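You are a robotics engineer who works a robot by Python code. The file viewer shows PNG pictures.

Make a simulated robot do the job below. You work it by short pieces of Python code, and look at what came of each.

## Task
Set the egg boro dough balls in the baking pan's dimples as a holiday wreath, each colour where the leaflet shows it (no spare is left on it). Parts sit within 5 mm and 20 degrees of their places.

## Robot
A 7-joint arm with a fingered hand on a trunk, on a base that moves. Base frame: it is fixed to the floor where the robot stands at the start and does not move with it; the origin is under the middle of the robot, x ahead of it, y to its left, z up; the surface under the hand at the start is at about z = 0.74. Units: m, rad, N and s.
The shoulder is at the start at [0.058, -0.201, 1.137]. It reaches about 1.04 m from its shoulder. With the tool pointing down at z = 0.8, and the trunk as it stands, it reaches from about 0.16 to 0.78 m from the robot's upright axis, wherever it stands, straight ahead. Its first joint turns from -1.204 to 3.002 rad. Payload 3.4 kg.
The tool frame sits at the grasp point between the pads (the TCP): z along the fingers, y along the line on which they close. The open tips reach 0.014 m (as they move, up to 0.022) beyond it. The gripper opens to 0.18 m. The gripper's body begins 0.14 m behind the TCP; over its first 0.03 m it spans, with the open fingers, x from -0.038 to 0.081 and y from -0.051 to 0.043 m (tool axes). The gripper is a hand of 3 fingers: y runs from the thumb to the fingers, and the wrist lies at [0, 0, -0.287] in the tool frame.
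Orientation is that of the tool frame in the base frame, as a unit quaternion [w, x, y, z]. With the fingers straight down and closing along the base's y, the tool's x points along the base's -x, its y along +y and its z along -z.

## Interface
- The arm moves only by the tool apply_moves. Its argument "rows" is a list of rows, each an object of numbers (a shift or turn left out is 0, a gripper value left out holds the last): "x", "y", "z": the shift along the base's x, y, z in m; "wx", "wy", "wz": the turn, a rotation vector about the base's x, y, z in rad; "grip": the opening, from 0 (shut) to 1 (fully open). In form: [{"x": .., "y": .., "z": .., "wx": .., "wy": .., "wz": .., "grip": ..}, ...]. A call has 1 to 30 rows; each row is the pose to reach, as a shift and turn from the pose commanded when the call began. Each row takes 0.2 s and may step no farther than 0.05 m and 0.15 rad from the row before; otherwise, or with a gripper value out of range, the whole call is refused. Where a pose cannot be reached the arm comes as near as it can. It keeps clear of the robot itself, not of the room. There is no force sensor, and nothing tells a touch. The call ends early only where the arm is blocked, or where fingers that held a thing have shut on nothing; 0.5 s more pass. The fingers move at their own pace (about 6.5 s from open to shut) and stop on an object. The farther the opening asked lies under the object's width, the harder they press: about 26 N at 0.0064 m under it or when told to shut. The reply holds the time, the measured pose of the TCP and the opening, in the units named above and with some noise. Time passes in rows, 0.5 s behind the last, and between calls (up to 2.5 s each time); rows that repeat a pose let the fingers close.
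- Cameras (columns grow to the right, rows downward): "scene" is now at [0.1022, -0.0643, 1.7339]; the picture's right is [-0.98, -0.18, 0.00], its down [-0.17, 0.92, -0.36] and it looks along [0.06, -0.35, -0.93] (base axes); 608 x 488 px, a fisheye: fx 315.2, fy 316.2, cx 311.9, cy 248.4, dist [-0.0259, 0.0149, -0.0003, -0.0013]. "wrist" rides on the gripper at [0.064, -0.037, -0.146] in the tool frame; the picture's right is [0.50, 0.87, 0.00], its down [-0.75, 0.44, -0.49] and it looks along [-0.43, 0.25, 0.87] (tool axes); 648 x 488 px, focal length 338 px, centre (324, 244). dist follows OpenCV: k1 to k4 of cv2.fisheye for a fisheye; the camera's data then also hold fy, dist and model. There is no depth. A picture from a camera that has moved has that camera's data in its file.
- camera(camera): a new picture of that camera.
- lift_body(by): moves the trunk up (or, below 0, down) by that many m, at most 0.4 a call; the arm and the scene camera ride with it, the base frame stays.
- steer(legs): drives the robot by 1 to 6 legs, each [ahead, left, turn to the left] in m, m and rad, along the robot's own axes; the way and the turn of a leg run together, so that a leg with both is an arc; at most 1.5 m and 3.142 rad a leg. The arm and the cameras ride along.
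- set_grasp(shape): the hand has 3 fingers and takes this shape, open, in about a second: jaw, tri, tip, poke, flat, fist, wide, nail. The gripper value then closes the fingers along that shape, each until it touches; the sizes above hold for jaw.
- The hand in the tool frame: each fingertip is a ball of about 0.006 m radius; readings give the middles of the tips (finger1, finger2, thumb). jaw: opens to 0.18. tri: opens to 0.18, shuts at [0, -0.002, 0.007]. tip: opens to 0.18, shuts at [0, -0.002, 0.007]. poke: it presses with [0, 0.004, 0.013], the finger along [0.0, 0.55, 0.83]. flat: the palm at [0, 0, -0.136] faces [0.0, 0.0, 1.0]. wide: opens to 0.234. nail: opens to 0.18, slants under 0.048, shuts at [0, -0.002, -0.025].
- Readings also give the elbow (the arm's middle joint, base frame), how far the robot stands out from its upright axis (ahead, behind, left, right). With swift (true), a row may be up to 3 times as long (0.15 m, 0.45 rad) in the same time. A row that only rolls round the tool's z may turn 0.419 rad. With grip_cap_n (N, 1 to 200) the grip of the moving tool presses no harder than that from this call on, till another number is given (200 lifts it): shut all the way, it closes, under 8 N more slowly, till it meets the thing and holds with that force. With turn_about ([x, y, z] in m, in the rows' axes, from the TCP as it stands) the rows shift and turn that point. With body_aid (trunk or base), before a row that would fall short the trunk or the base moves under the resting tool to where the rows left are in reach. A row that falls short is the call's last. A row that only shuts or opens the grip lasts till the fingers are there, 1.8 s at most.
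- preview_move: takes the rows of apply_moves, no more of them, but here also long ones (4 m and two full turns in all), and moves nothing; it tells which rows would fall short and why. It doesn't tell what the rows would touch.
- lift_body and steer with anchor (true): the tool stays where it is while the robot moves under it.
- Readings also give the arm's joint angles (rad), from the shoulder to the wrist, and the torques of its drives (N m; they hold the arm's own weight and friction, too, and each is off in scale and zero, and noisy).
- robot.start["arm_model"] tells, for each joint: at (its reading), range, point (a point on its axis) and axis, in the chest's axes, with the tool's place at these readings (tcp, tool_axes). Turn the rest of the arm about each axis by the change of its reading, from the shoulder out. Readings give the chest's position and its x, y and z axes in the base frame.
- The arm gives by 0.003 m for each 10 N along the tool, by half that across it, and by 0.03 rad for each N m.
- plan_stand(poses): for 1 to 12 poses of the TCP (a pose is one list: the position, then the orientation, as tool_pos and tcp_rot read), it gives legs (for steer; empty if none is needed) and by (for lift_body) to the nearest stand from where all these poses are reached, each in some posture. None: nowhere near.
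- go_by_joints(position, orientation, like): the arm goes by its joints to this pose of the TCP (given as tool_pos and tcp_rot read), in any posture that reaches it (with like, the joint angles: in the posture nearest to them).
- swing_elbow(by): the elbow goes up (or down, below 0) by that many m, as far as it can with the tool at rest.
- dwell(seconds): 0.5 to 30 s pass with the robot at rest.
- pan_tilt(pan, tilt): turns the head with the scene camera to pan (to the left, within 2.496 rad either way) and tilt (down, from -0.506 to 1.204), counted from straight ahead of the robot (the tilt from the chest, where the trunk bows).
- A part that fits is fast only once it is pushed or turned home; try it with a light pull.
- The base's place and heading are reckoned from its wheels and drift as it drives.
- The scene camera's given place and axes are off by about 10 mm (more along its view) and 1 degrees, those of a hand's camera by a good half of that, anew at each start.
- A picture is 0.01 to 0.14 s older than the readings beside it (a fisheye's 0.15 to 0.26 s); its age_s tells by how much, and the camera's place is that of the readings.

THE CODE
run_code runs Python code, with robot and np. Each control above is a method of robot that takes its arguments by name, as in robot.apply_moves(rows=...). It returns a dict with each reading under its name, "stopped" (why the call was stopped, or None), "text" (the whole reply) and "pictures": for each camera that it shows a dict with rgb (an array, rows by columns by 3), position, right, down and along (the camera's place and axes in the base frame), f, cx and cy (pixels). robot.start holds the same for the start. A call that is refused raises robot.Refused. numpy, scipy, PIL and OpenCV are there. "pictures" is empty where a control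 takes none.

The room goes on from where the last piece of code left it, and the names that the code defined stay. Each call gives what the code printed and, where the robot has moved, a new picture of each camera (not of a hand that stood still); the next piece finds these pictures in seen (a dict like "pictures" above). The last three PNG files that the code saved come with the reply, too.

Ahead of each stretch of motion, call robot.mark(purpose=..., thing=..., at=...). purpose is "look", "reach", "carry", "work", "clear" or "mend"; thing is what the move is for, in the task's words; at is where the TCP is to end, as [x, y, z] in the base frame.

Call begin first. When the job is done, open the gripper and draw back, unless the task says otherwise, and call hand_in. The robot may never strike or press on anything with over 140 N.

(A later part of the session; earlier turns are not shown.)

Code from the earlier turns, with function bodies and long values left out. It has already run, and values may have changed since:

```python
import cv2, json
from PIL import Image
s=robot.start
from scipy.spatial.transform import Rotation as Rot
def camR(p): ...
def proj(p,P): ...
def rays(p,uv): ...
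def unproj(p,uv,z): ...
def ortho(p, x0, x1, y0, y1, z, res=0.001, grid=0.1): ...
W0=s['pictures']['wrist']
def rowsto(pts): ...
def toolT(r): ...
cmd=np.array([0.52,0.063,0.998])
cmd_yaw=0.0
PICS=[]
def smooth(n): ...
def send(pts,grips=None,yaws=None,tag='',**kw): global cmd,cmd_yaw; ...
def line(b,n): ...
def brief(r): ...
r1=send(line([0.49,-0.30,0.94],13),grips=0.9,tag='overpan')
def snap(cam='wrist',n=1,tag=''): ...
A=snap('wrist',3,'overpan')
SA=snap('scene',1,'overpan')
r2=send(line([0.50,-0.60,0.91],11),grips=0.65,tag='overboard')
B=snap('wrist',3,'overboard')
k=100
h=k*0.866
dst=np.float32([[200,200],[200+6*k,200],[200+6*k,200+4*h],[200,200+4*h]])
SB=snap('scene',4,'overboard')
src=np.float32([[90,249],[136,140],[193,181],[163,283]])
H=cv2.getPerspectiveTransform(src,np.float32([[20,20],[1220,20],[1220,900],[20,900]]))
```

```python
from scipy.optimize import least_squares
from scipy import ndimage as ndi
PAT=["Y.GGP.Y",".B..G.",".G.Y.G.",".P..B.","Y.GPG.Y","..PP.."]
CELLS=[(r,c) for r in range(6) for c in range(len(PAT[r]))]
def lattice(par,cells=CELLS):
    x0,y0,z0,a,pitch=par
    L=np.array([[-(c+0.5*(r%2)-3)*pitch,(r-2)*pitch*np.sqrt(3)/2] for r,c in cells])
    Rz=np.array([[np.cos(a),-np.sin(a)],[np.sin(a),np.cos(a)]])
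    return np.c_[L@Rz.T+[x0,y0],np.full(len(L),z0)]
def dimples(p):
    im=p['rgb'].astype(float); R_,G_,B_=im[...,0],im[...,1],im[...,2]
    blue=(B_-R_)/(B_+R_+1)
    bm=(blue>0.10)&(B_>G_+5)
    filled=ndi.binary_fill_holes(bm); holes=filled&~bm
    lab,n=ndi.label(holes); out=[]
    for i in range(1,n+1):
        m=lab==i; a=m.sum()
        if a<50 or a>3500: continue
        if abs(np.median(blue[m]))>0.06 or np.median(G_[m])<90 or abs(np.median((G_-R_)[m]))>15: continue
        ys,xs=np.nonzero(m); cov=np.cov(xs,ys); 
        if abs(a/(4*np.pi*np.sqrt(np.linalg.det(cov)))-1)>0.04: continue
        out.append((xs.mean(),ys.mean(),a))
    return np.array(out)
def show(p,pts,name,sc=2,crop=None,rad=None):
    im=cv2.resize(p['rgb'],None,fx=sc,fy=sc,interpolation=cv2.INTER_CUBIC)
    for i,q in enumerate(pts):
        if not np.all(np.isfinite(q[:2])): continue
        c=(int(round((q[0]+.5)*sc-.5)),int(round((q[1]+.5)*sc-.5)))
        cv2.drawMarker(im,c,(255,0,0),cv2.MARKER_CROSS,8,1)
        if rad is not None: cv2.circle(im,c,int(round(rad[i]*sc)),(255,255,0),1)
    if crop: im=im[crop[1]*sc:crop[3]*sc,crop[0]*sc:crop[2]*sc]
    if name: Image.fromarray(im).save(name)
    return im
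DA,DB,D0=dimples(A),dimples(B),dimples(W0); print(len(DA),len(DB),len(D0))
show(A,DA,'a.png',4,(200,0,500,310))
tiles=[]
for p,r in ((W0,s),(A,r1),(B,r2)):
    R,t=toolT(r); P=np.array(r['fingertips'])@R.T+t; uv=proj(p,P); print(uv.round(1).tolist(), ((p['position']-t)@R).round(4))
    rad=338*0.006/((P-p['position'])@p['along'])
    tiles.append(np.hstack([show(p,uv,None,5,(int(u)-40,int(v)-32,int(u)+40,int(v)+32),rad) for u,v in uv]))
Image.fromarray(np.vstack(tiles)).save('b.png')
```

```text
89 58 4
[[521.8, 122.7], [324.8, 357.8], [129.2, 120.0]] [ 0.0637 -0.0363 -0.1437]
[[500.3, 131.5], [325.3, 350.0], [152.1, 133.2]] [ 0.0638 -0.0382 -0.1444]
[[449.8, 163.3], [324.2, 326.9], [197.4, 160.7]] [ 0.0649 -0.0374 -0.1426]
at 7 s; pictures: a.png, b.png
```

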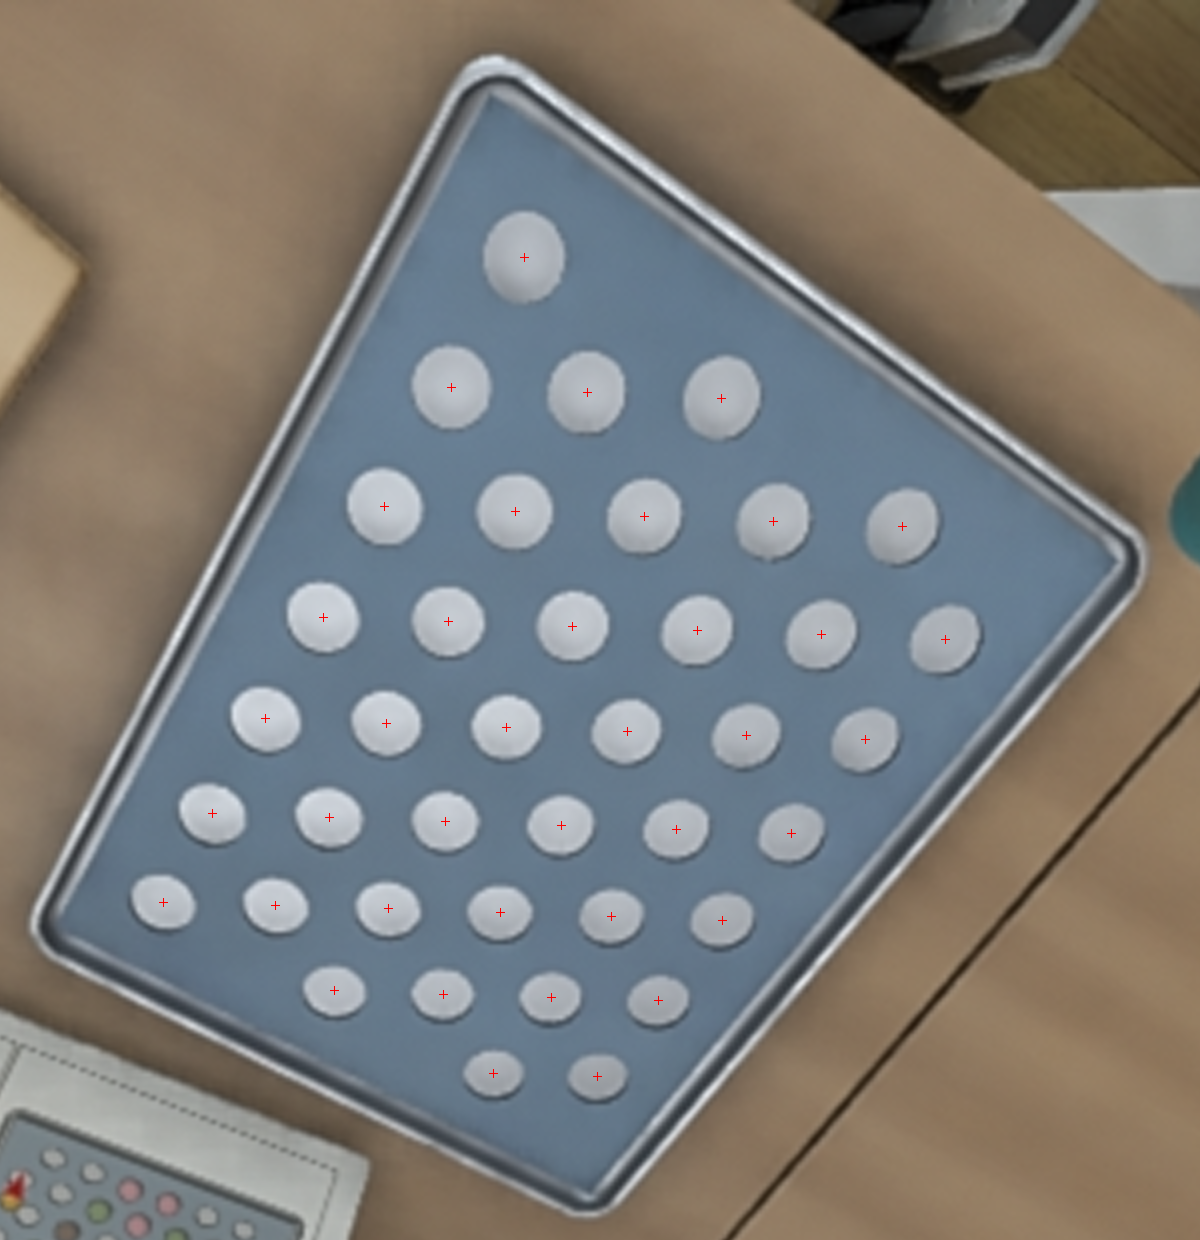

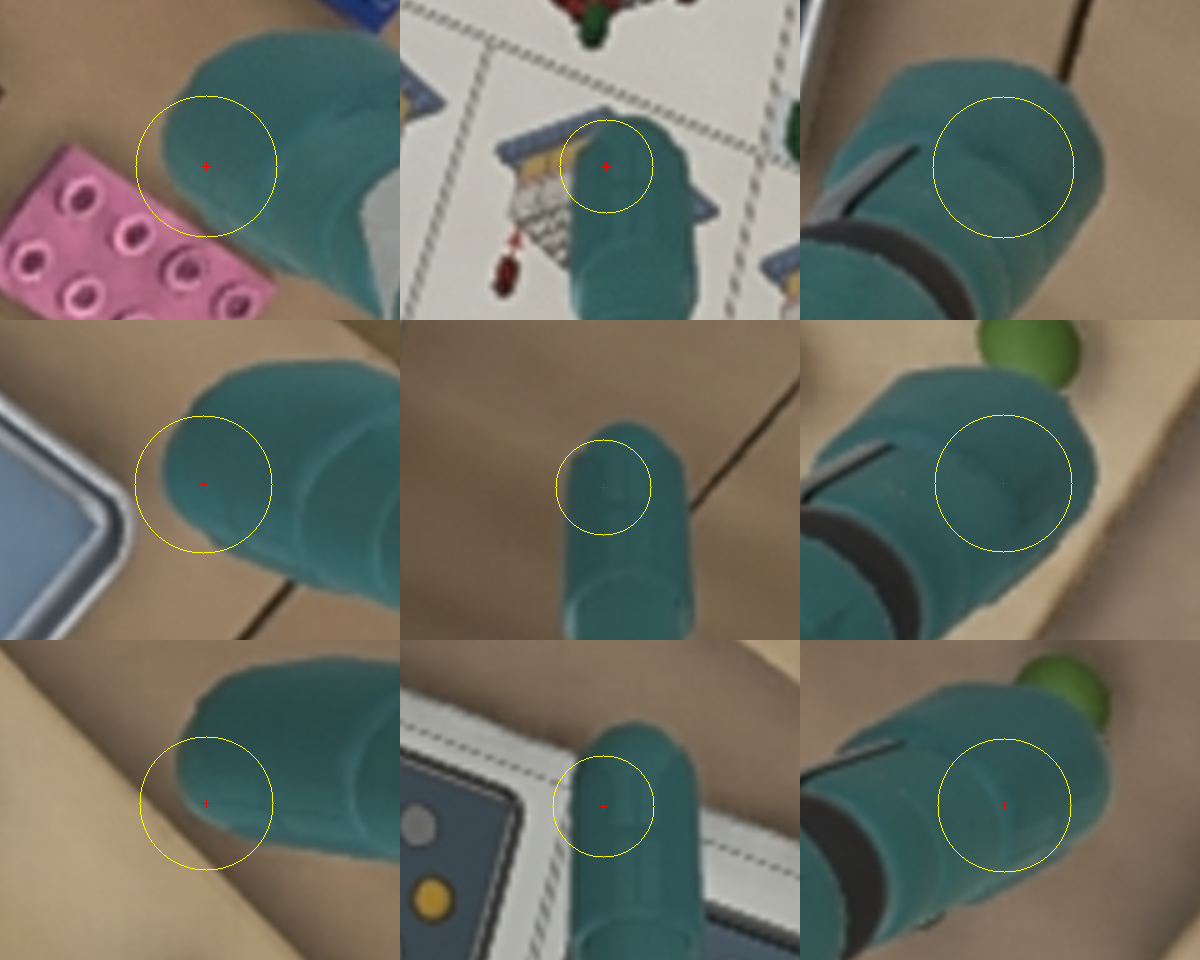

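```python
def masks(rgb):
    hsv=cv2.cvtColor(rgb,cv2.COLOR_RGB2HSV).astype(int); H,S,V=hsv[...,0],hsv[...,1],hsv[...,2]
    return {'G':(H>36)&(H<65)&(S>80)&(V>30),'Y':(H>17)&(H<28)&(S>150)&(V>90),'P':((H>163)|(H<1))&(S>85)&(V>60),'B':((H<13)|(H>175))&(S>70)&(V<80)&(V>10)}
def fitball(p,u,v,r0,col):
    lab=cv2.cvtColor(p['rgb'].astype(np.float32)/255,cv2.COLOR_RGB2Lab)
    cam=dict(p); cam.update(right=np.array([1.,0,0]),down=np.array([0,1.,0]),along=np.array([0,0,1.]))
    hsv=cv2.cvtColor(p['rgb'],cv2.COLOR_RGB2HSV).astype(int); teal=(hsv[...,0]>75)&(hsv[...,0]<97)&(hsv[...,1]>70)
    teal=ndi.binary_opening(teal,iterations=2)
    ang=np.linspace(0,2*np.pi,72,endpoint=False); rr=np.arange(0.6*r0,1.5*r0,0.2); E=[]
    for a in ang:
        xs=u+rr*np.cos(a); ys=v+rr*np.sin(a)
        if xs.min()<0 or ys.min()<0 or xs.max()>647 or ys.max()>487: continue
        pr=np.stack([ndi.map_coordinates(lab[...,k],[ys,xs],order=1) for k in range(3)],1)
        g=np.linalg.norm(ndi.gaussian_filter1d(pr,3,axis=0,order=1,mode='nearest'),axis=1); j=g.argmax()
        if j<2 or j>len(rr)-3: continue
        xo,yo=int(np.clip(round(u+(rr[j]+2.5)*np.cos(a)),0,647)),int(np.clip(round(v+(rr[j]+2.5)*np.sin(a)),0,487))
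        if teal[yo,xo]: continue
        E.append((xs[j],ys[j]))
    if len(E)<15: return None
    d=rays(cam,E)
    def res(x): return (np.arccos(np.clip(d@rays(cam,[x[:2]])[0],-1,1))-x[2])*338
    o=least_squares(res,[u,v,r0/338],loss='cauchy',f_scale=0.3,x_scale=[1,1,0.003])
    return dict(col=col,uv=o.x[:2],ang=o.x[2],n=int((np.abs(o.fun)<0.6).sum()),E=np.array(E))
def balls(p,amin=70):
    out=[]
    for col,m in masks(p['rgb']).items():
        m=ndi.binary_fill_holes(ndi.binary_opening(m,iterations=1)); lab,n=ndi.label(m)
        for i,sl in enumerate(ndi.find_objects(lab)):
            mm=lab[sl]==i+1; a=mm.sum()
            if a<amin or a>2500: continue
            ys,xs=np.nonzero(mm); ev=np.linalg.eigvalsh(np.cov(xs,ys))
            if ev[1]/ev[0]>3: continue
            b=fitball(p,xs.mean()+sl[1].start,ys.mean()+sl[0].start,np.sqrt(a/np.pi),col)
            if b: out.append(b)
    return out
BA,BB=balls(A),balls(B)
for p,bs in ((A,BA),(B,BB)):
    for b in bs:
        P=unproj(p,[b['uv']],0.756)[0]; b['P']=P
        if P[0]<0.66 and P[0]>0.36: print(b['col'],b['uv'].round(1),b['n'],P.round(4),'R',round(np.linalg.norm(P-p['position'])*np.sin(b['ang'])*1000,2))
    print()
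for p in (W0,A,B): print(p['position'],p['right'],p['down'],p['along'])
```

```text
G [137.  38.] 72 [ 0.4925 -0.4754  0.756 ] R 8.45
G [79.5 44.8] 72 [ 0.5213 -0.5155  0.756 ] R 8.46
G [17.4 50.9] 72 [ 0.5519 -0.5598  0.756 ] R 8.41
G [ 6.8 90.3] 49 [ 0.5895 -0.5644  0.756 ] R 8.43
G [157.5 105.6] 55 [ 0.5354 -0.4455  0.756 ] R 8.38
Y [35.9 14.5] 57 [ 0.5169 -0.5499  0.756 ] R 8.41
Y [119.4  78.6] 72 [ 0.5304 -0.4806  0.756 ] R 8.34
P [ 47.9 116.4] 72 [ 0.5946 -0.5296  0.756 ] R 8.47
B [ 98.4 111.3] 72 [ 0.5671 -0.4906  0.756 ] R 8.32

G [292.3 160.6] 72 [ 0.5192 -0.6192  0.756 ] R 8.4
G [444.2 210.5] 72 [ 0.4894 -0.4705  0.756 ] R 8.4
G [392.8 215.2] 72 [ 0.518  -0.5105  0.756 ] R 8.36
G [337.5 219.3] 72 [ 0.5484 -0.5546  0.756 ] R 8.34
G [314.4 246.1] 72 [ 0.5859 -0.5593  0.756 ] R 8.33
G [439.4 256.4] 72 [ 0.5322 -0.4411  0.756 ] R 8.34
G [411.3 280.1] 72 [ 0.5707 -0.4481  0.756 ] R 8.33
Y [254.9  30.1] 72 [ 0.446  -0.6884  0.756 ] R 8.1
Y [452.2  89.5] 72 [ 0.4036 -0.5341  0.756 ] R 8.07
Y [365.9 194.9] 72 [ 0.5136 -0.5445  0.756 ] R 8.21
Y [311.3 198.5] 72 [ 0.5423 -0.5871  0.756 ] R 8.23
Y [415.6 238. ] 72 [ 0.5272 -0.4759  0.756 ] R 8.29
Y [385.5 297.8] 72 [ 0.6044 -0.4583  0.756 ] R 8.26
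P [276.9  86.8] 72 [ 0.4724 -0.6572  0.756 ] R 8.18
P [158.1 105.4] 72 [ 0.5335 -0.7354  0.756 ] R 8.13
P [500.8 105.8] 72 [ 0.3931 -0.4913  0.756 ] R 8.16
P [282.6 254.9] 55 [ 0.6113 -0.5827  0.756 ] R 8.16
P [340.8 264. ] 72 [ 0.591  -0.5249  0.756 ] R 8.38
B [393.5 163.7] 72 [ 0.4766 -0.5395  0.756 ] R 8.28
B [386.3 260.4] 72 [ 0.5636 -0.486   0.756 ] R 8.24

[0.4568 0.0266 1.142 ] [-5.012e-01  8.653e-01  4.000e-04] [0.7527 0.4357 0.4934] [ 0.4268  0.2476 -0.8697]
[ 0.4253 -0.3364  1.0831] [-0.5002  0.8658  0.0016] [0.755  0.4354 0.4904] [ 0.424   0.2465 -0.8715]
[ 0.4335 -0.6376  1.0539] [-0.5     0.866   0.0043] [0.7547 0.4333 0.4927] [ 0.4247  0.2496 -0.8702]
at 7 s; pictures: none, as the robot has not moved
```

```python
def orthon(M):
    U,_,Vt=np.linalg.svd(M); return U@Vt
al=np.radians(29.55)
e=np.array([-np.cos(np.pi/6),0.5,0]); 
RM0=np.array([[0.5,np.cos(np.pi/6),0], e*np.cos(al)+[0,0,-np.sin(al)], e*np.sin(al)+[0,0,np.cos(al)]]).T
TM0=np.array([0.064,-0.037,-0.1437])
for p,r in ((W0,s),(A,r1),(B,r2)):
    R,t=toolT(r); print((R.T@camR(p)).round(4).tolist())
print(RM0.round(4).tolist())
def toolof(p):
    R=orthon(camR(p))@RM0.T; return R,p['position']-R@TM0
def corr(p,m,dv=None):
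    R,t=toolof(p)
    if dv is not None: R=Rot.from_rotvec(dv[3:]).as_matrix()@R; t=t+dv[:3]
    Rc=R@RM0@Rot.from_rotvec(m[3:6]).as_matrix(); q=dict(p)
    q.update(position=t+R@(TM0+m[:3]),right=Rc[:,0],down=Rc[:,1],along=Rc[:,2]); return q
def matchd(p,D,par,tol=0.011):
    L=lattice(par); P=unproj(p,D[:,:2],par[2]); d=np.linalg.norm(P[:,None]-L[None],axis=2); j=d.argmin(1); ok=d.min(1)<tol
    return j[ok],D[ok,:2]
par0=np.array([0.524,-0.276,0.745,-0.035,0.031])
obsD=[(p,)+matchd(p,D,par0) for p,D in ((W0,D0),(A,DA),(B,DB))]; print([len(o[1]) for o in obsD])
pairs=[(a,b) for a in BA for b in BB if a['col']==b['col'] and a['P'][0]<0.66 and np.linalg.norm(a['P']-b['P'])<0.01]
TIPS=[(W0,0.1798,[(527.2,119.1),(329.8,357.0),(134.8,119.0)]),(A,0.1627,[(505.7,128.5),(329.7,346.2),(157.1,130.2)]),(B,0.1172,[(457.2,155.3),(330.2,320.3),(205.4,153.7)])]
def tips(op,z=0.007):
    r=op/2+0.006; return np.array([[r*0.866,r*0.5,z],[-r*0.866,r*0.5,z],[0,-r,z]])
def res(x):
    m=x[:6]; par=x[6:11]; dv=x[11:29].reshape(3,6); Pb=x[29:].reshape(-1,3)
    cs=[corr(p,m,dv[i]) for i,p in enumerate((W0,A,B))]; L=lattice(par); out=[]
    for c,(p,j,uv) in zip(cs,obsD): out.append(((proj(c,L[j])-uv)/0.3).ravel())
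    out.append(((proj(cs[1],Pb)-[a['uv'] for a,b in pairs])/0.3).ravel()); out.append(((proj(cs[2],Pb)-[b['uv'] for a,b in pairs])/0.3).ravel())
    out.append((Pb[:,2]-Pb[:,2].mean())/0.0002)
    for p,op,uv in TIPS:
        R,t=toolof(p); out.append(((proj(corr(p,m),tips(op)@R.T+t)-uv)/1.0).ravel())
    out+= [(dv[:,:3]/0.0006).ravel(),(dv[:,3:]/0.001).ravel(),m[:3]/0.006,m[3:]/0.01]
    return np.concatenate(out)
x0=np.r_[np.zeros(6),par0,np.zeros(18),np.array([b['P'] for a,b in pairs]).ravel()]
o=least_squares(res,x0,x_scale=0.001,loss='soft_l1'); sd=np.sqrt(np.diag(np.linalg.inv(o.jac.T@o.jac)))
print('mount',o.x[:6].round(4),sd[:6].round(4)); print('pan',o.x[6:11].round(4),sd[6:11].round(4)); print(o.x[11:29].reshape(3,6).round(4)); print(o.x[29:].reshape(-1,3).round(4)); print(np.sqrt(np.mean(o.fun**2)), o.fun[-42:-24].round(1))
M=o.x[:6].copy(); PAN=o.x[6:11].copy()
cB=corr(B,M,o.x[23:29]); zb=o.x[29:].reshape(-1,3)[:,2].mean()
for b in BB:
    P=unproj(cB,[b['uv']],zb)[0]
    if 0.36<P[0]<0.66: print(b['col'],P.round(4),round(np.linalg.norm(P-cB['position'])*np.sin(b['ang'])*1000,2))
```

```text
[[0.5029, -0.7508, -0.428], [0.8643, 0.4382, 0.2467], [0.0023, -0.494, 0.8693]]
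[[0.5019, -0.7531, -0.4253], [0.8648, 0.4379, 0.2456], [0.0011, -0.491, 0.8711]]
[[0.5017, -0.7528, -0.4259], [0.865, 0.4358, 0.2487], [-0.0016, -0.4933, 0.8698]]
[[0.5, -0.7534, -0.4271], [0.866, 0.435, 0.2466], [0.0, -0.4932, 0.8699]]
[4, 39, 27]
mount [-0.0016 -0.0015 -0.0002 -0.0049 -0.0062  0.005 ] [0.0004 0.0004 0.0004 0.0018 0.002  0.0017]
pan [ 0.528  -0.278   0.7458 -0.0415  0.0311] [0.0007 0.0007 0.001  0.002  0.0001]
[[-0.0007 -0.0001 -0.0002  0.0001  0.0004 -0.0003]
 [ 0.      0.0004 -0.0004  0.0008 -0.0005 -0.0006]
 [ 0.0006 -0.0002  0.0011 -0.0008  0.0001 -0.    ]]
[[ 0.4939 -0.4747  0.7611]
 [ 0.522  -0.5145  0.7612]
 [ 0.5517 -0.5583  0.7612]
 [ 0.5888 -0.5633  0.7612]
 [ 0.5365 -0.4458  0.7611]
 [ 0.5173 -0.5481  0.7612]
 [ 0.5312 -0.4802  0.7612]
 [ 0.5942 -0.5291  0.7612]
 [ 0.5673 -0.4905  0.7612]]
0.4772648131959968 [-0.2 -1.7  0.2 -0.3  0.6  1.2  1.1 -0.5  0.4  0.9 -1.8  0.3 -1.4 -0.5
 -0.1 -0.8  0.2  2.7]
G [ 0.5222 -0.6219  0.7612] 8.3
G [ 0.4939 -0.4749  0.7612] 8.3
G [ 0.5219 -0.5145  0.7612] 8.26
G [ 0.5517 -0.5582  0.7612] 8.24
G [ 0.5888 -0.5631  0.7612] 8.24
G [ 0.5364 -0.446   0.7612] 8.24
G [ 0.5745 -0.453   0.7612] 8.24
Y [ 0.4493 -0.6897  0.7612] 8.0
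Y [ 0.4087 -0.5372  0.7612] 7.96
Y [ 0.5173 -0.5481  0.7612] 8.11
Y [ 0.5453 -0.5904  0.7612] 8.13
Y [ 0.5312 -0.4803  0.7612] 8.19
Y [ 0.6079 -0.4633  0.7612] 8.18
P [ 0.4757 -0.6591  0.7612] 8.08
P [ 0.5356 -0.737   0.7612] 8.04
P [ 0.3986 -0.4949  0.7612] 8.05
P [ 0.6139 -0.5864  0.7612] 8.08
P [ 0.5942 -0.5291  0.7612] 8.3
B [ 0.4807 -0.5429  0.7612] 8.18
B [ 0.5672 -0.4905  0.7612] 8.15
at 7 s; pictures: none, as the robot has not moved
```

```python
G=lambda op: op/0.18
robot.mark(purpose='reach',thing='green dough ball',at=[0.5222,-0.6219,0.768])
r3=send(line([0.523,-0.622,0.80],14),grips=G(0.030),tag='hover'); brief(r3)
C=snap('wrist',2,'hover1'); print(toolof(C)[1],Rot.from_matrix(toolof(C)[0]@np.diag([-1,1,-1.])).as_rotvec())
BC=balls(C); cC=corr(C,M)
for b in BC:
    P=unproj(cC,[b['uv']],zb)[0]; b['P']=P
    if 0.36<P[0]<0.66: print(b['col'],b['n'],P.round(4),round(np.linalg.norm(P-cC['position'])*np.sin(b['ang'])*1000,2))
R,t=toolof(C); P=tips(r3['opening'])@R.T+t; uv=proj(cC,P)
show(C,uv,'a.png',6,(230,130,430,310),338*0.006/((P-cC['position'])@cC['along']));
```

```text
t 9.6 pos [0.5217, -0.6189, 0.8006] q [-0.001, 0.001, 1.0, 0.001] open 0.03 elbow [0.1523, -0.5766, 1.1218] J [1.543, 1.401, -1.503, 1.571, 1.539, -1.485, -1.401] tips [[0.0186, 0.01, 0.007], [-0.0193, 0.0105, 0.0076], [0.0002, -0.0204, 0.0064]]
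[ 0.52146392 -0.61958915  0.80141284] [0.00278487 0.00299098 0.00016525]
G 72 [ 0.5413 -0.6903  0.7612] 7.82
G 72 [ 0.5226 -0.6202  0.7612] 8.33
G 72 [ 0.5223 -0.5126  0.7612] 8.34
G 72 [ 0.5521 -0.5564  0.7612] 8.34
G 52 [ 0.5894 -0.5613  0.7612] 8.33
G 72 [ 0.5751 -0.4509  0.7612] 8.33
Y 72 [ 0.4109 -0.5391  0.7612] 7.89
Y 72 [ 0.5177 -0.5463  0.7612] 8.32
Y 61 [ 0.5457 -0.5886  0.7612] 8.29
Y 72 [ 0.5315 -0.4782  0.7612] 8.3
Y 72 [ 0.6085 -0.4611  0.7612] 8.33
P 72 [ 0.4765 -0.6583  0.7612] 7.94
P 72 [ 0.5352 -0.7346  0.7612] 7.92
P 43 [ 0.4012 -0.4978  0.7612] 7.78
P 66 [ 0.6119 -0.5869  0.7612] 7.92
P 72 [ 0.5947 -0.5271  0.7612] 8.39
B 72 [ 0.5677 -0.4885  0.7612] 8.25
at 10 s; pictures: scene, wrist, a.png
```

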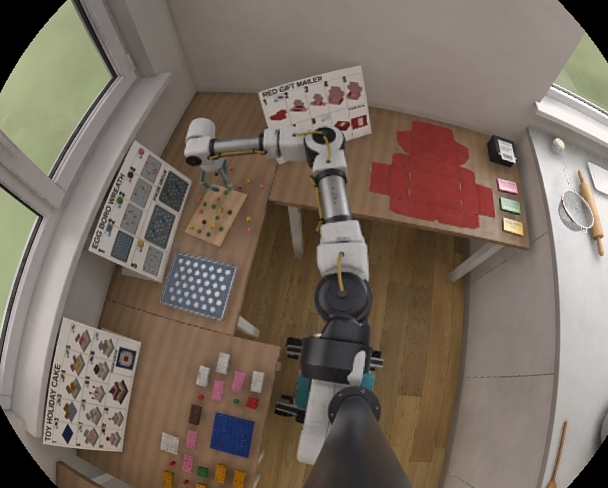

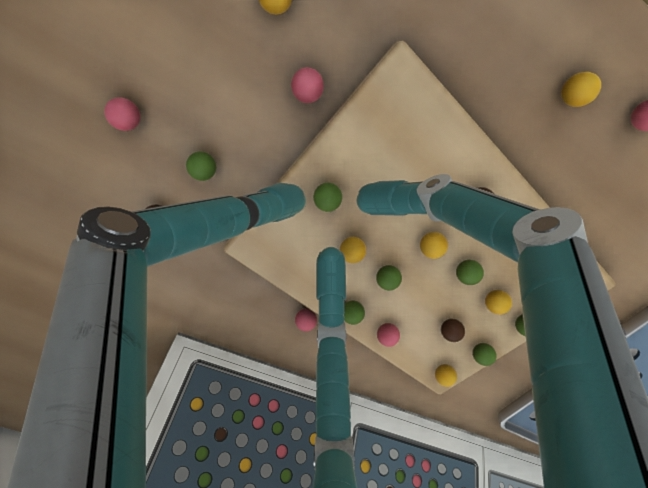

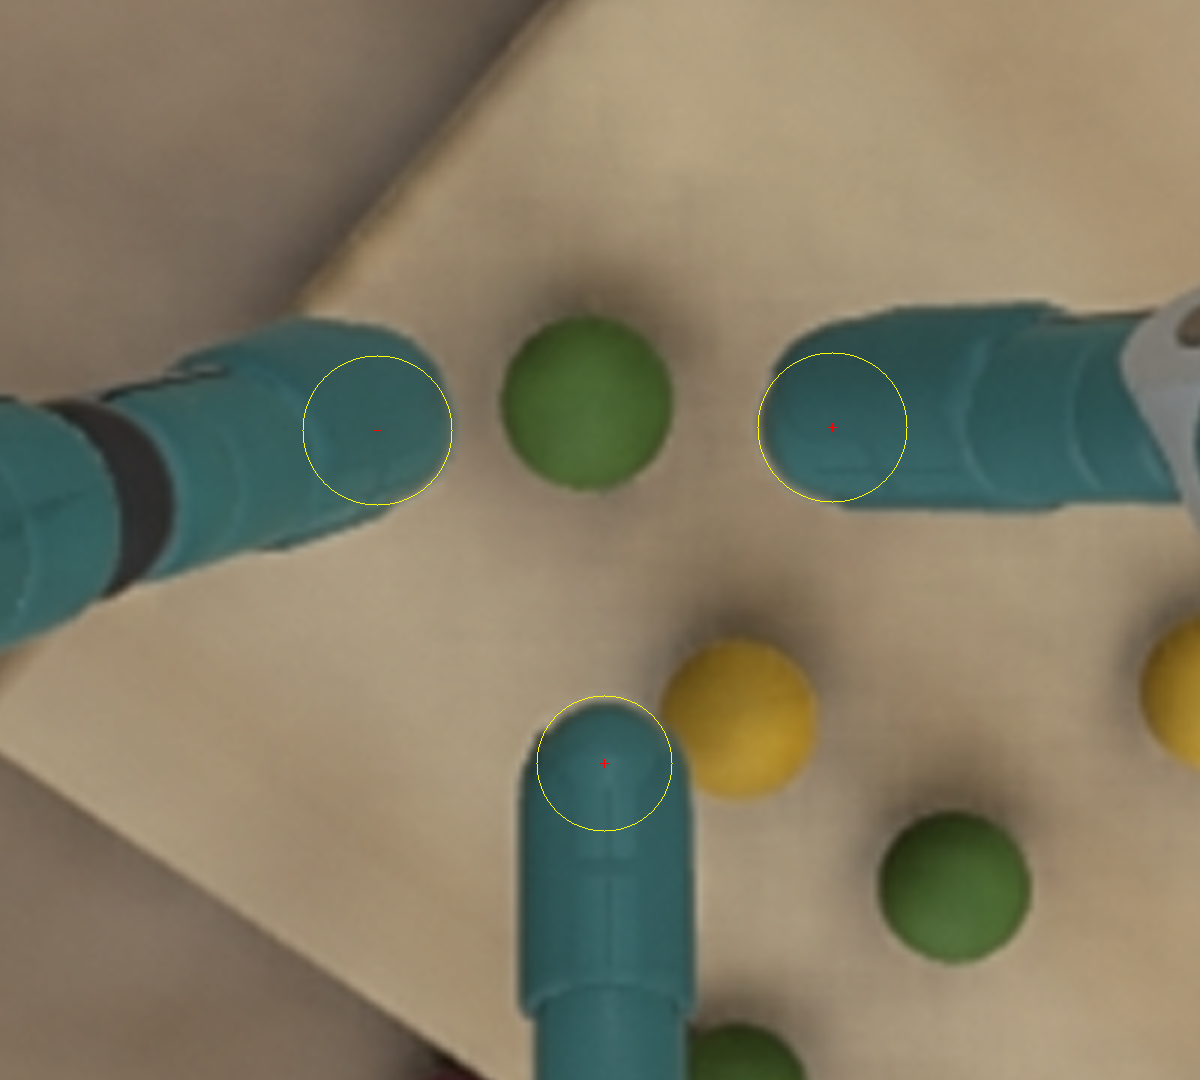

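```python
def toolcam(m):
    Rc=RM0@Rot.from_rotvec(m[3:6]).as_matrix()
    return dict(position=TM0+m[:3],right=Rc[:,0],down=Rc[:,1],along=Rc[:,2],f=338.1,cx=324.,cy=244.)
TC=toolcam(M)
def inplane(uv,a):
    er=np.array([np.cos(a),np.sin(a),0]); n=np.array([-er[1],er[0],0]); d=rays(TC,[uv])[0]
    t=-(TC['position']@n)/(d@n); P=TC['position']+t*d; return round(P@er,4),round(P[2],4),round((P-TC['position'])@TC['along'],3)
for uv in [(368,200),(380,197.5),(403,197),(428,197),(470,210),(535,245)]: print(uv,inplane(uv,np.pi/6))
for uv in [(292,201),(281,200),(266,205),(248,212),(200,225),(125,245)]: print(uv,inplane(uv,-np.pi/2))
SC=snap('scene',4)
Image.fromarray(SC['rgb'][110:230,160:280]).resize((960,960),Image.BICUBIC).save('a.png')
show(C,[],'b.png',3,(150,120,600,488));
```

```text
(368, 200) (np.float64(0.021), np.float64(0.008), np.float64(0.163))
(380, 197.5) (np.float64(0.0267), np.float64(0.004), np.float64(0.158))
(403, 197) (np.float64(0.036), np.float64(-0.007), np.float64(0.146))
(428, 197) (np.float64(0.0445), np.float64(-0.0177), np.float64(0.135))
(470, 210) (np.float64(0.0531), np.float64(-0.0401), np.float64(0.113))
(535, 245) (np.float64(0.0592), np.float64(-0.0688), np.float64(0.086))
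(292, 201) (np.float64(0.0212), np.float64(0.007), np.float64(0.162))
(281, 200) (np.float64(0.0265), np.float64(0.0019), np.float64(0.156))
(266, 205) (np.float64(0.032), np.float64(-0.0103), np.float64(0.144))
(248, 212) (np.float64(0.0375), np.float64(-0.0235), np.float64(0.132))
(200, 225) (np.float64(0.0493), np.float64(-0.0464), np.float64(0.109))
(125, 245) (np.float64(0.0614), np.float64(-0.0697), np.float64(0.086))
at 10 s; pictures: a.png, b.png
```

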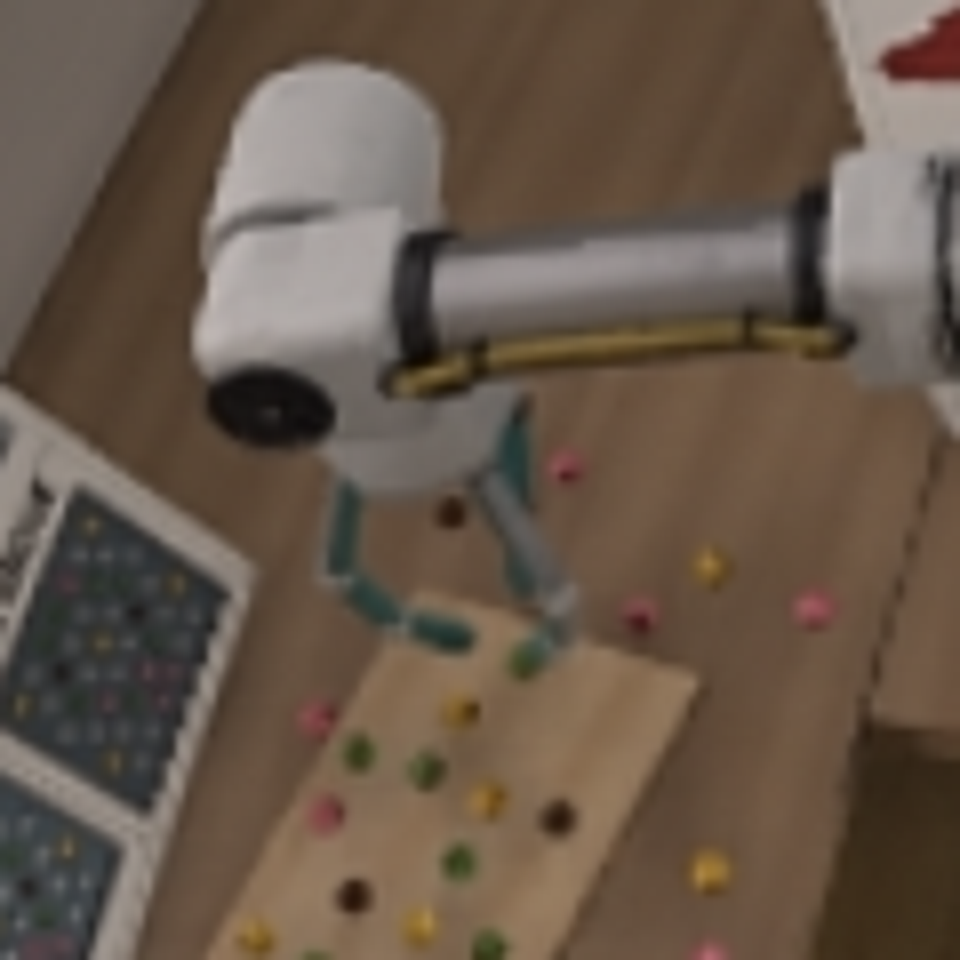

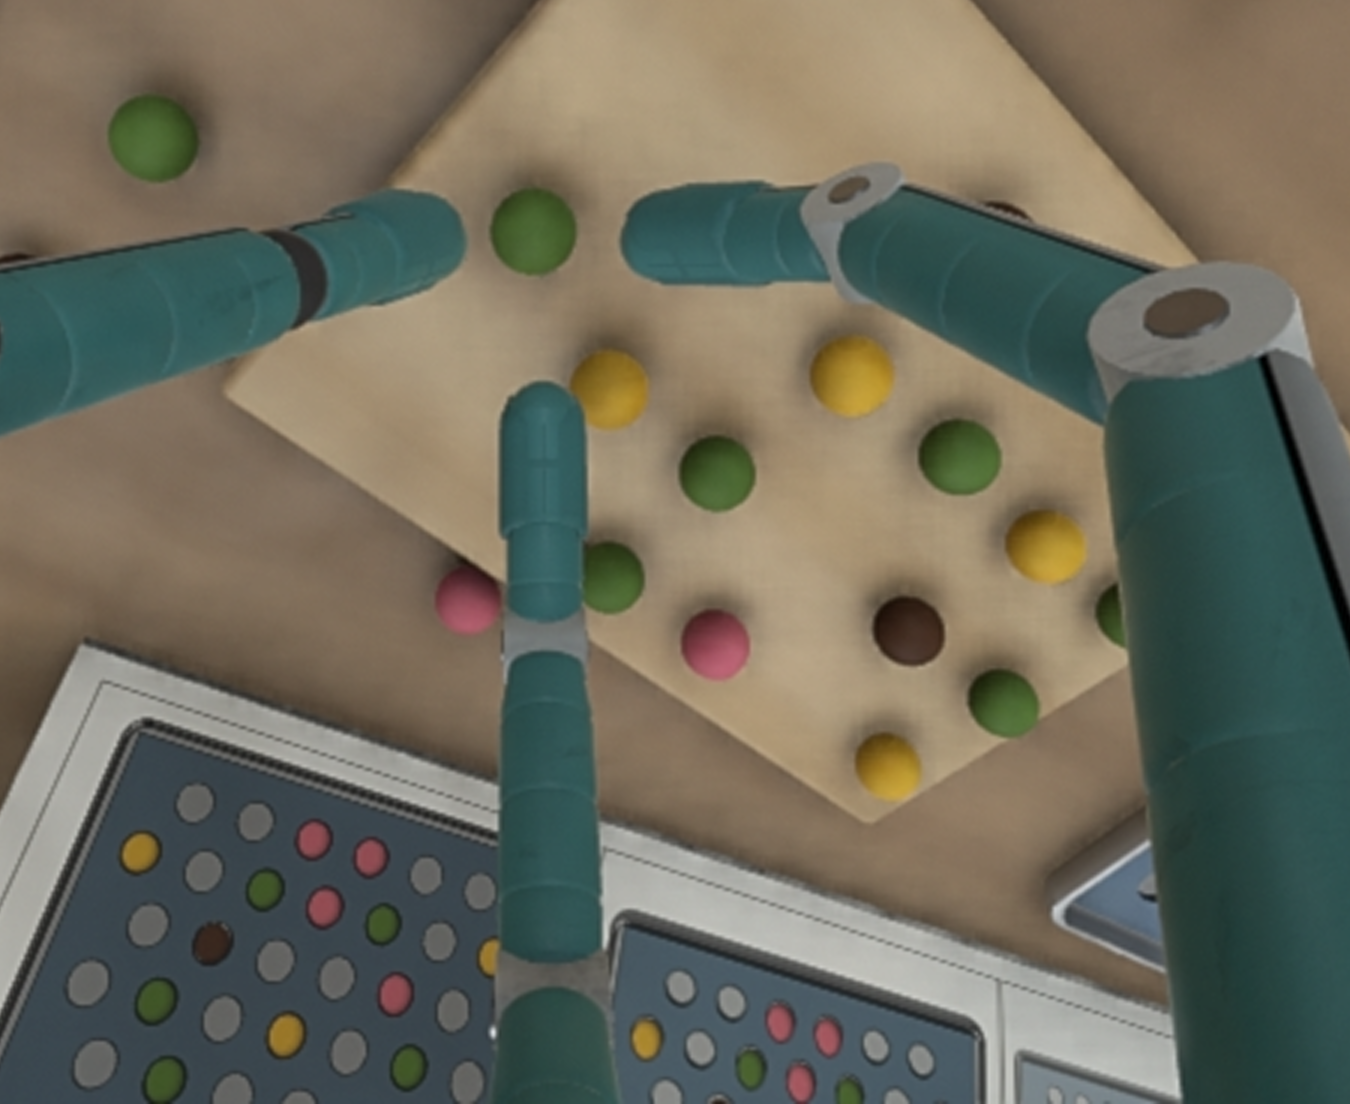

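```python
RB=0.0083
def reltool(b,m=None):
    tc=toolcam(M if m is None else m); d=rays(tc,[b['uv']])[0]; return tc['position']+d*RB/np.sin(b['ang'])
r4=send(line([0.5241,-0.6226,0.7675],5),grips=G(0.025),tag='down'); brief(r4); print(r3['joint torques'],r4['joint torques'])
D=snap('wrist',2,'down1'); BD=balls(D); cD=corr(D,M); print(toolof(D)[1])
for b in BD:
    P=unproj(cD,[b['uv']],zb)[0]; b['P']=P
    if 0.36<P[0]<0.66: print(b['col'],b['n'],b['uv'].round(1),P.round(4),round(np.linalg.norm(P-cD['position'])*np.sin(b['ang'])*1000,2),reltool(b).round(4))
show(D,proj(TC,[[0,0,0.007]]),'a.png',6,(250,150,410,300));
```

```text
t 11.1 pos [0.5227, -0.6193, 0.7674] q [-0.001, 0.001, 1.0, 0.001] open 0.0244 elbow [0.1581, -0.5735, 1.1198] J [1.485, 1.388, -1.518, 1.548, 1.531, -1.41, -1.408] tips [[0.0162, 0.0101, 0.0066], [-0.0159, 0.0086, 0.0075], [0.0002, -0.0192, 0.0066]]
[11.79, 4.16, 12.93, 1.05, -1.24, -0.13, 0.26] [11.32, 5.47, 13.32, 0.83, -1.2, -0.04, 0.23]
[ 0.52365883 -0.62229367  0.76856462]
G 58 [182.6 185.3] [ 0.542  -0.6917  0.7612] 7.79 [-0.0237 -0.0714  0.0171]
G 68 [331.1 222. ] [ 0.5243 -0.6215  0.7612] 8.41 [0.0002 0.0003 0.0053]
G 66 [494.1 305.1] [ 0.5239 -0.5134  0.7612] 8.42 [0.0007 0.1068 0.0054]
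G 72 [400.9 311. ] [ 0.554  -0.5573  0.7612] 8.41 [-0.0291  0.0637  0.0055]
G 59 [359.  348.1] [ 0.5915 -0.5623  0.7612] 8.4 [-0.0663  0.0589  0.0056]
G 72 [506.5 392. ] [ 0.577  -0.4515  0.7612] 8.39 [-0.052   0.1685  0.0059]
Y 49 [634.3  96. ] [ 0.4128 -0.5418  0.7612] 7.86 [0.1137 0.0871 0.0162]
Y 72 [453.7 275.5] [ 0.5193 -0.5472  0.7612] 8.37 [0.0049 0.0741 0.0062]
Y 57 [359.8 280.8] [ 0.5475 -0.5897  0.7612] 8.36 [-0.0233  0.0321  0.0064]
Y 72 [462.4 413.8] [ 0.6107 -0.4616  0.7612] 8.42 [-0.0847  0.1578  0.0052]
P 72 [307.   91.3] [ 0.4776 -0.6599  0.7612] 7.92 [ 0.0452 -0.0376  0.0147]
P 72 [ 87.5 125.3] [ 0.5359 -0.7357  0.7612] 7.9 [-0.0162 -0.1172  0.0149]
P 53 [305.3 353.7] [ 0.6125 -0.5892  0.7612] 7.71 [-0.1004  0.0387  0.0189]
P 72 [398.7 371.6] [ 0.5968 -0.528   0.7612] 8.44 [-0.0709  0.0923  0.005 ]
B 72 [471.9 366.9] [ 0.5697 -0.4892  0.7612] 8.32 [-0.0456  0.1327  0.0071]
at 11 s; pictures: scene, wrist, a.png
```

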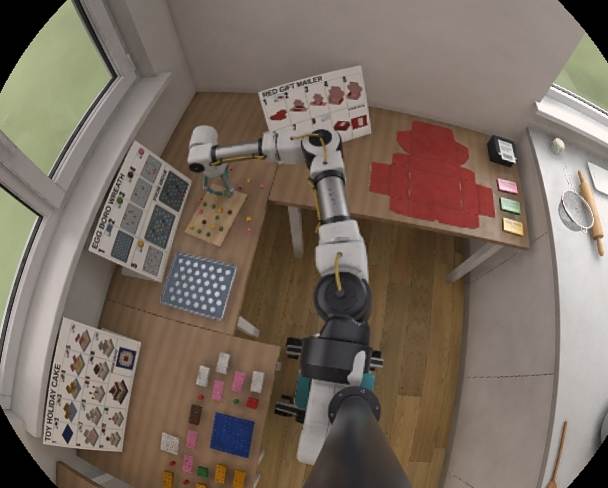

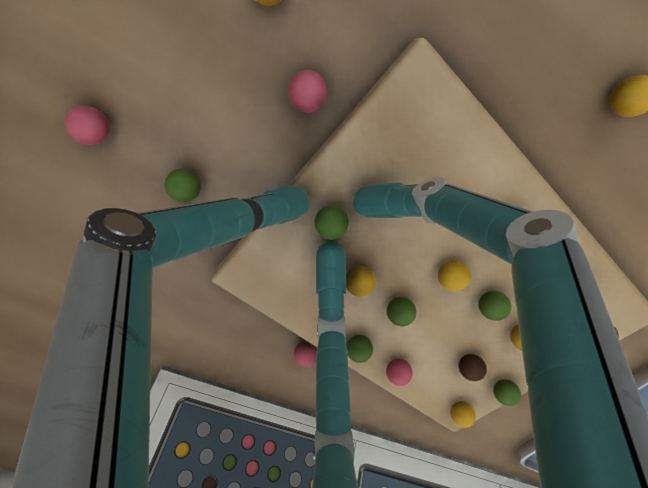

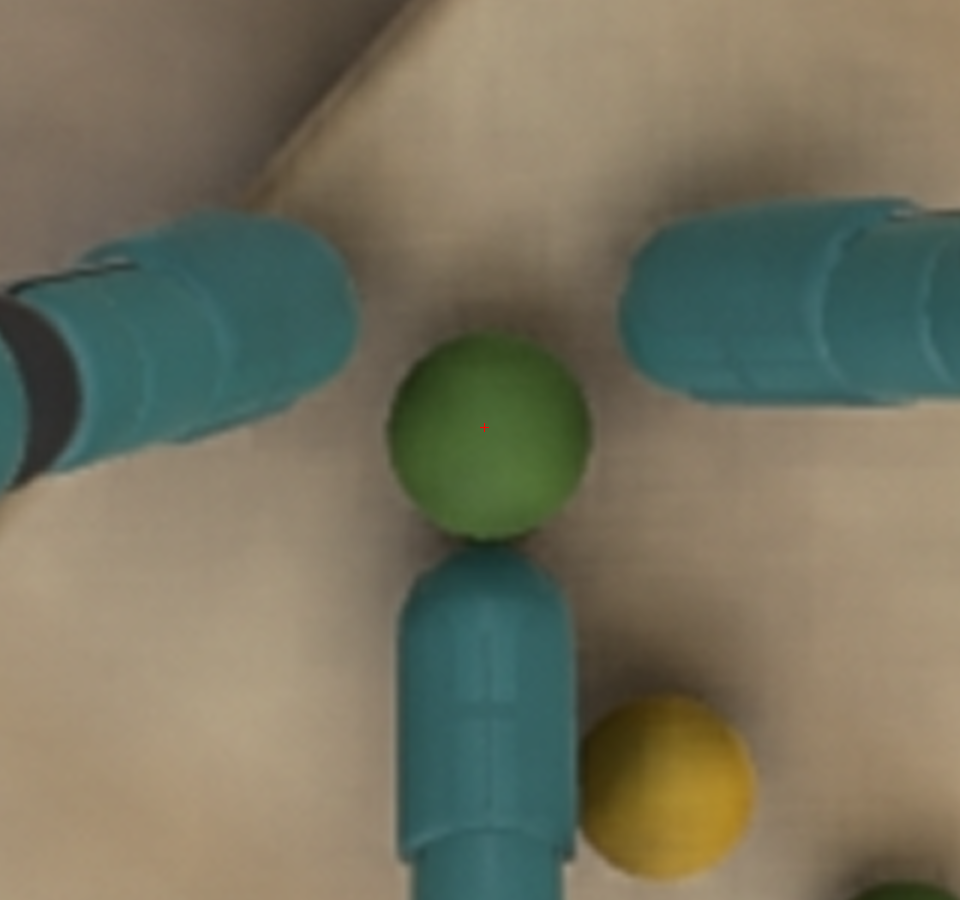

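```python
r5=send([cmd.copy()],grips=0.0,tag='close',grip_cap_n=3); print(r5['text'])
E=snap('wrist',2,'close1'); BE=balls(E)
for b in BE:
    if np.linalg.norm(b['uv']-[330,222])<30: print(b['col'],b['n'],b['uv'].round(1),reltool(b).round(4))
show(E,proj(TC,[[0,0,0.007]]),'a.png',6,(250,150,410,300));
```

```text
t: 12.2
tool_pos: [0.5227, -0.6192, 0.7672]
tcp_rot: [-0.001, 0.001, 1.0, 0.001]
opening: 0.0138
shape: jaw
fingertips: [[0.0105, 0.0072, 0.007], [-0.012, 0.0072, 0.0065], [0.0004, -0.013, 0.0062]]
joint angles: [1.485, 1.388, -1.518, 1.548, 1.531, -1.41, -1.408]
joint torques: [11.75, 5.91, 13.43, 0.99, -1.08, -0.11, 0.26]
elbow: [0.1581, -0.5735, 1.1198]
joints allow a turn about the tool's z of: [4.363, -1.571]
trunk travel left (down, up): [-0.246, 0.297]
robot x, y, heading: [-0.0012, -0.0025, -0.0]
stands out: [0.584, 0.256, 0.238, 0.689]
chest position: [0.0421, -0.0089, 1.1388]
chest axes: [[0.9913, 0.0009, -0.1316], [0.0, 1.0, 0.0065], [0.1316, -0.0064, 0.9913]]
head pan, tilt: [-1.393, 1.201]
G 37 [330.9 221.3] [ 0.0006 -0.      0.0052]
at 12 s; pictures: scene, wrist, a.png
```

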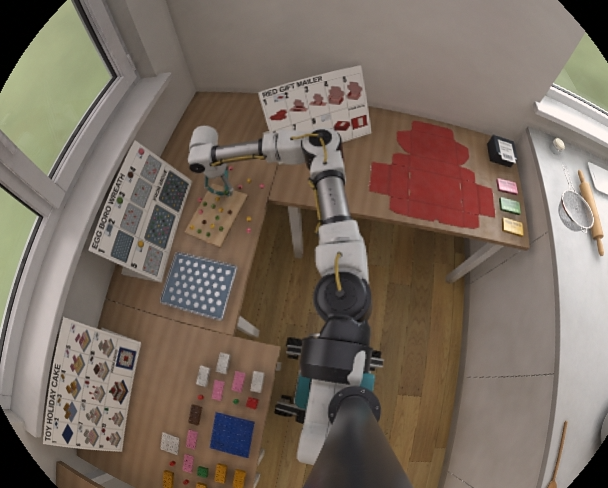

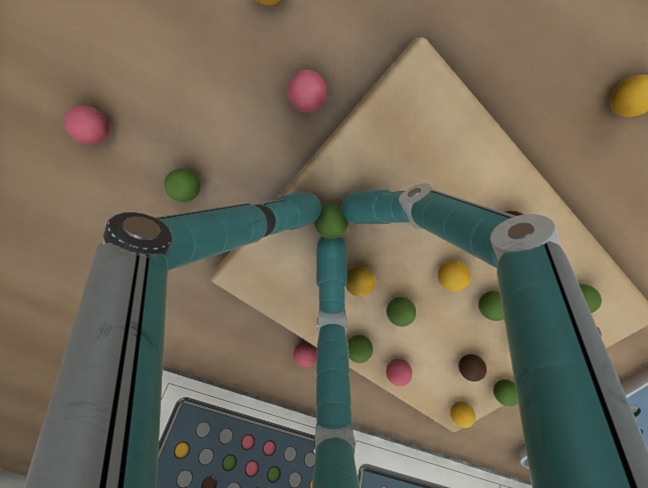

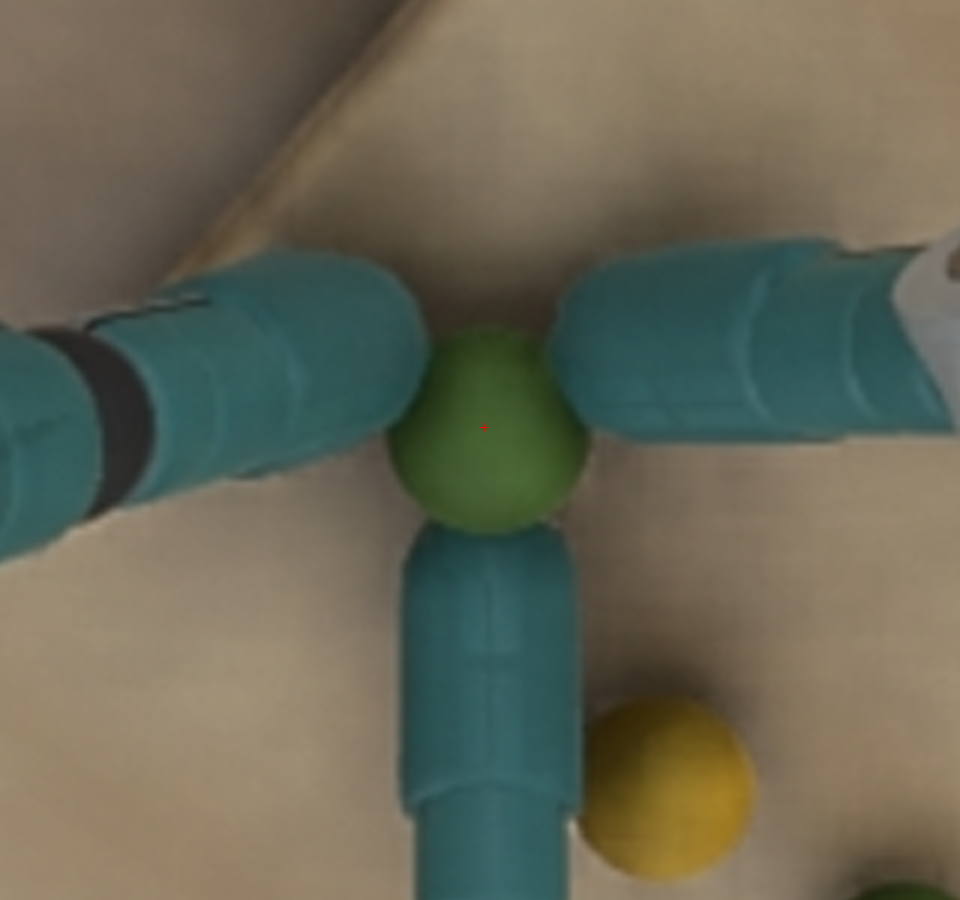

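```python
def S_(u): u=np.clip(u,0,1); return (1-np.cos(np.pi*u))/2
def arc(b,yaw=None,apex=0.82,vmax=0.045,lead=2):
    a=cmd.copy(); b=np.asarray(b,float); Dh=np.linalg.norm((b-a)[:2]); y1=cmd_yaw if yaw is None else yaw
    nl=max(6,int(np.ceil(Dh*np.pi/2/vmax)),int(np.ceil(abs(y1-cmd_yaw)*np.pi/2/0.13))); n=nl+lead; pts=[]; ys=[]
    for i in range(1,n+1):
        u=S_((i-lead)/nl); p=a+(b-a)*u
        p[2]=a[2]+(apex-a[2])*S_(i/4.5)-(apex-b[2])*S_((i-(n-4.5))/4.5)
        pts.append(p); ys.append(cmd_yaw+(y1-cmd_yaw)*u)
    return pts,ys
def cellpos(rc): return lattice(PAN,[rc])[0]
def locpan(p,verbose=True):
    D_=dimples(p); c=corr(p,M); j,uv=matchd(c,D_,PAN,0.008); L=lattice(PAN)[j]
    ring=np.c_[np.cos(np.arange(8)*np.pi/4),np.sin(np.arange(8)*np.pi/4),np.zeros(8)]*0.0088
    def res(dv):
        c=corr(p,M,dv); return np.r_[((proj(c,L)-uv)/0.3).ravel(),dv[:3]/0.003,dv[3:]/0.002]
    o=least_squares(res,np.zeros(6),x_scale=0.001,loss='soft_l1')
    t=toolof(p)[1]+o.x[:3]
    if verbose: print(' pan fix: n',len(j),'rms',round(0.3*np.sqrt(np.mean(o.fun[:-6]**2)),2),'tcp',t.round(4),'tcp-cmd',((t-p['cmd'])*1000).round(1),'drot',o.x[3:].round(4))
    return t,corr(p,M,o.x),len(j)
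def held(p):
    bs=[b for b in balls(p) if np.linalg.norm(b['uv']-[331,221.5])<9 and b['ang']>0.046]
    return bs[0] if bs else None
tg=cellpos((4,2))
robot.mark(purpose='carry',thing='green dough ball',at=(tg+[0,0,0.0155]).tolist())
pts,ys=arc(tg+[0,0,0.04],yaw=PAN[3])
r6=send(pts,yaws=ys,tag='carry'); brief(r6)
F=snap('wrist',1,'hoverpan'); t,cF,n=locpan(F); b=held(F); print(b and (b['uv'],reltool(b)),tg)
show(F,proj(cF,lattice(PAN)),'a.png',2);
```

```text
t 16.8 pos [0.5605, -0.2245, 0.7897] q [-0.002, 0.021, 1.0, -0.001] open 0.0144 elbow [0.3095, -0.488, 1.0948] J [1.527, 0.932, -1.524, 2.033, 1.436, -1.541, -0.426] tips [[0.0105, 0.0072, 0.007], [-0.0116, 0.0069, 0.0072], [0.0004, -0.013, 0.0062]]
 pan fix: n 21 rms 0.17 tcp [ 0.5618 -0.2254  0.7883] tcp-cmd [ 0.4 -0.   2.5] drot [ 0.0014 -0.0006  0.0014]
(array([330.5677704 , 221.42496113]), array([ 0.00048719, -0.00016539,  0.00517671])) [ 0.5613366  -0.22539927  0.74580263]
at 17 s; pictures: scene, wrist, a.png
```

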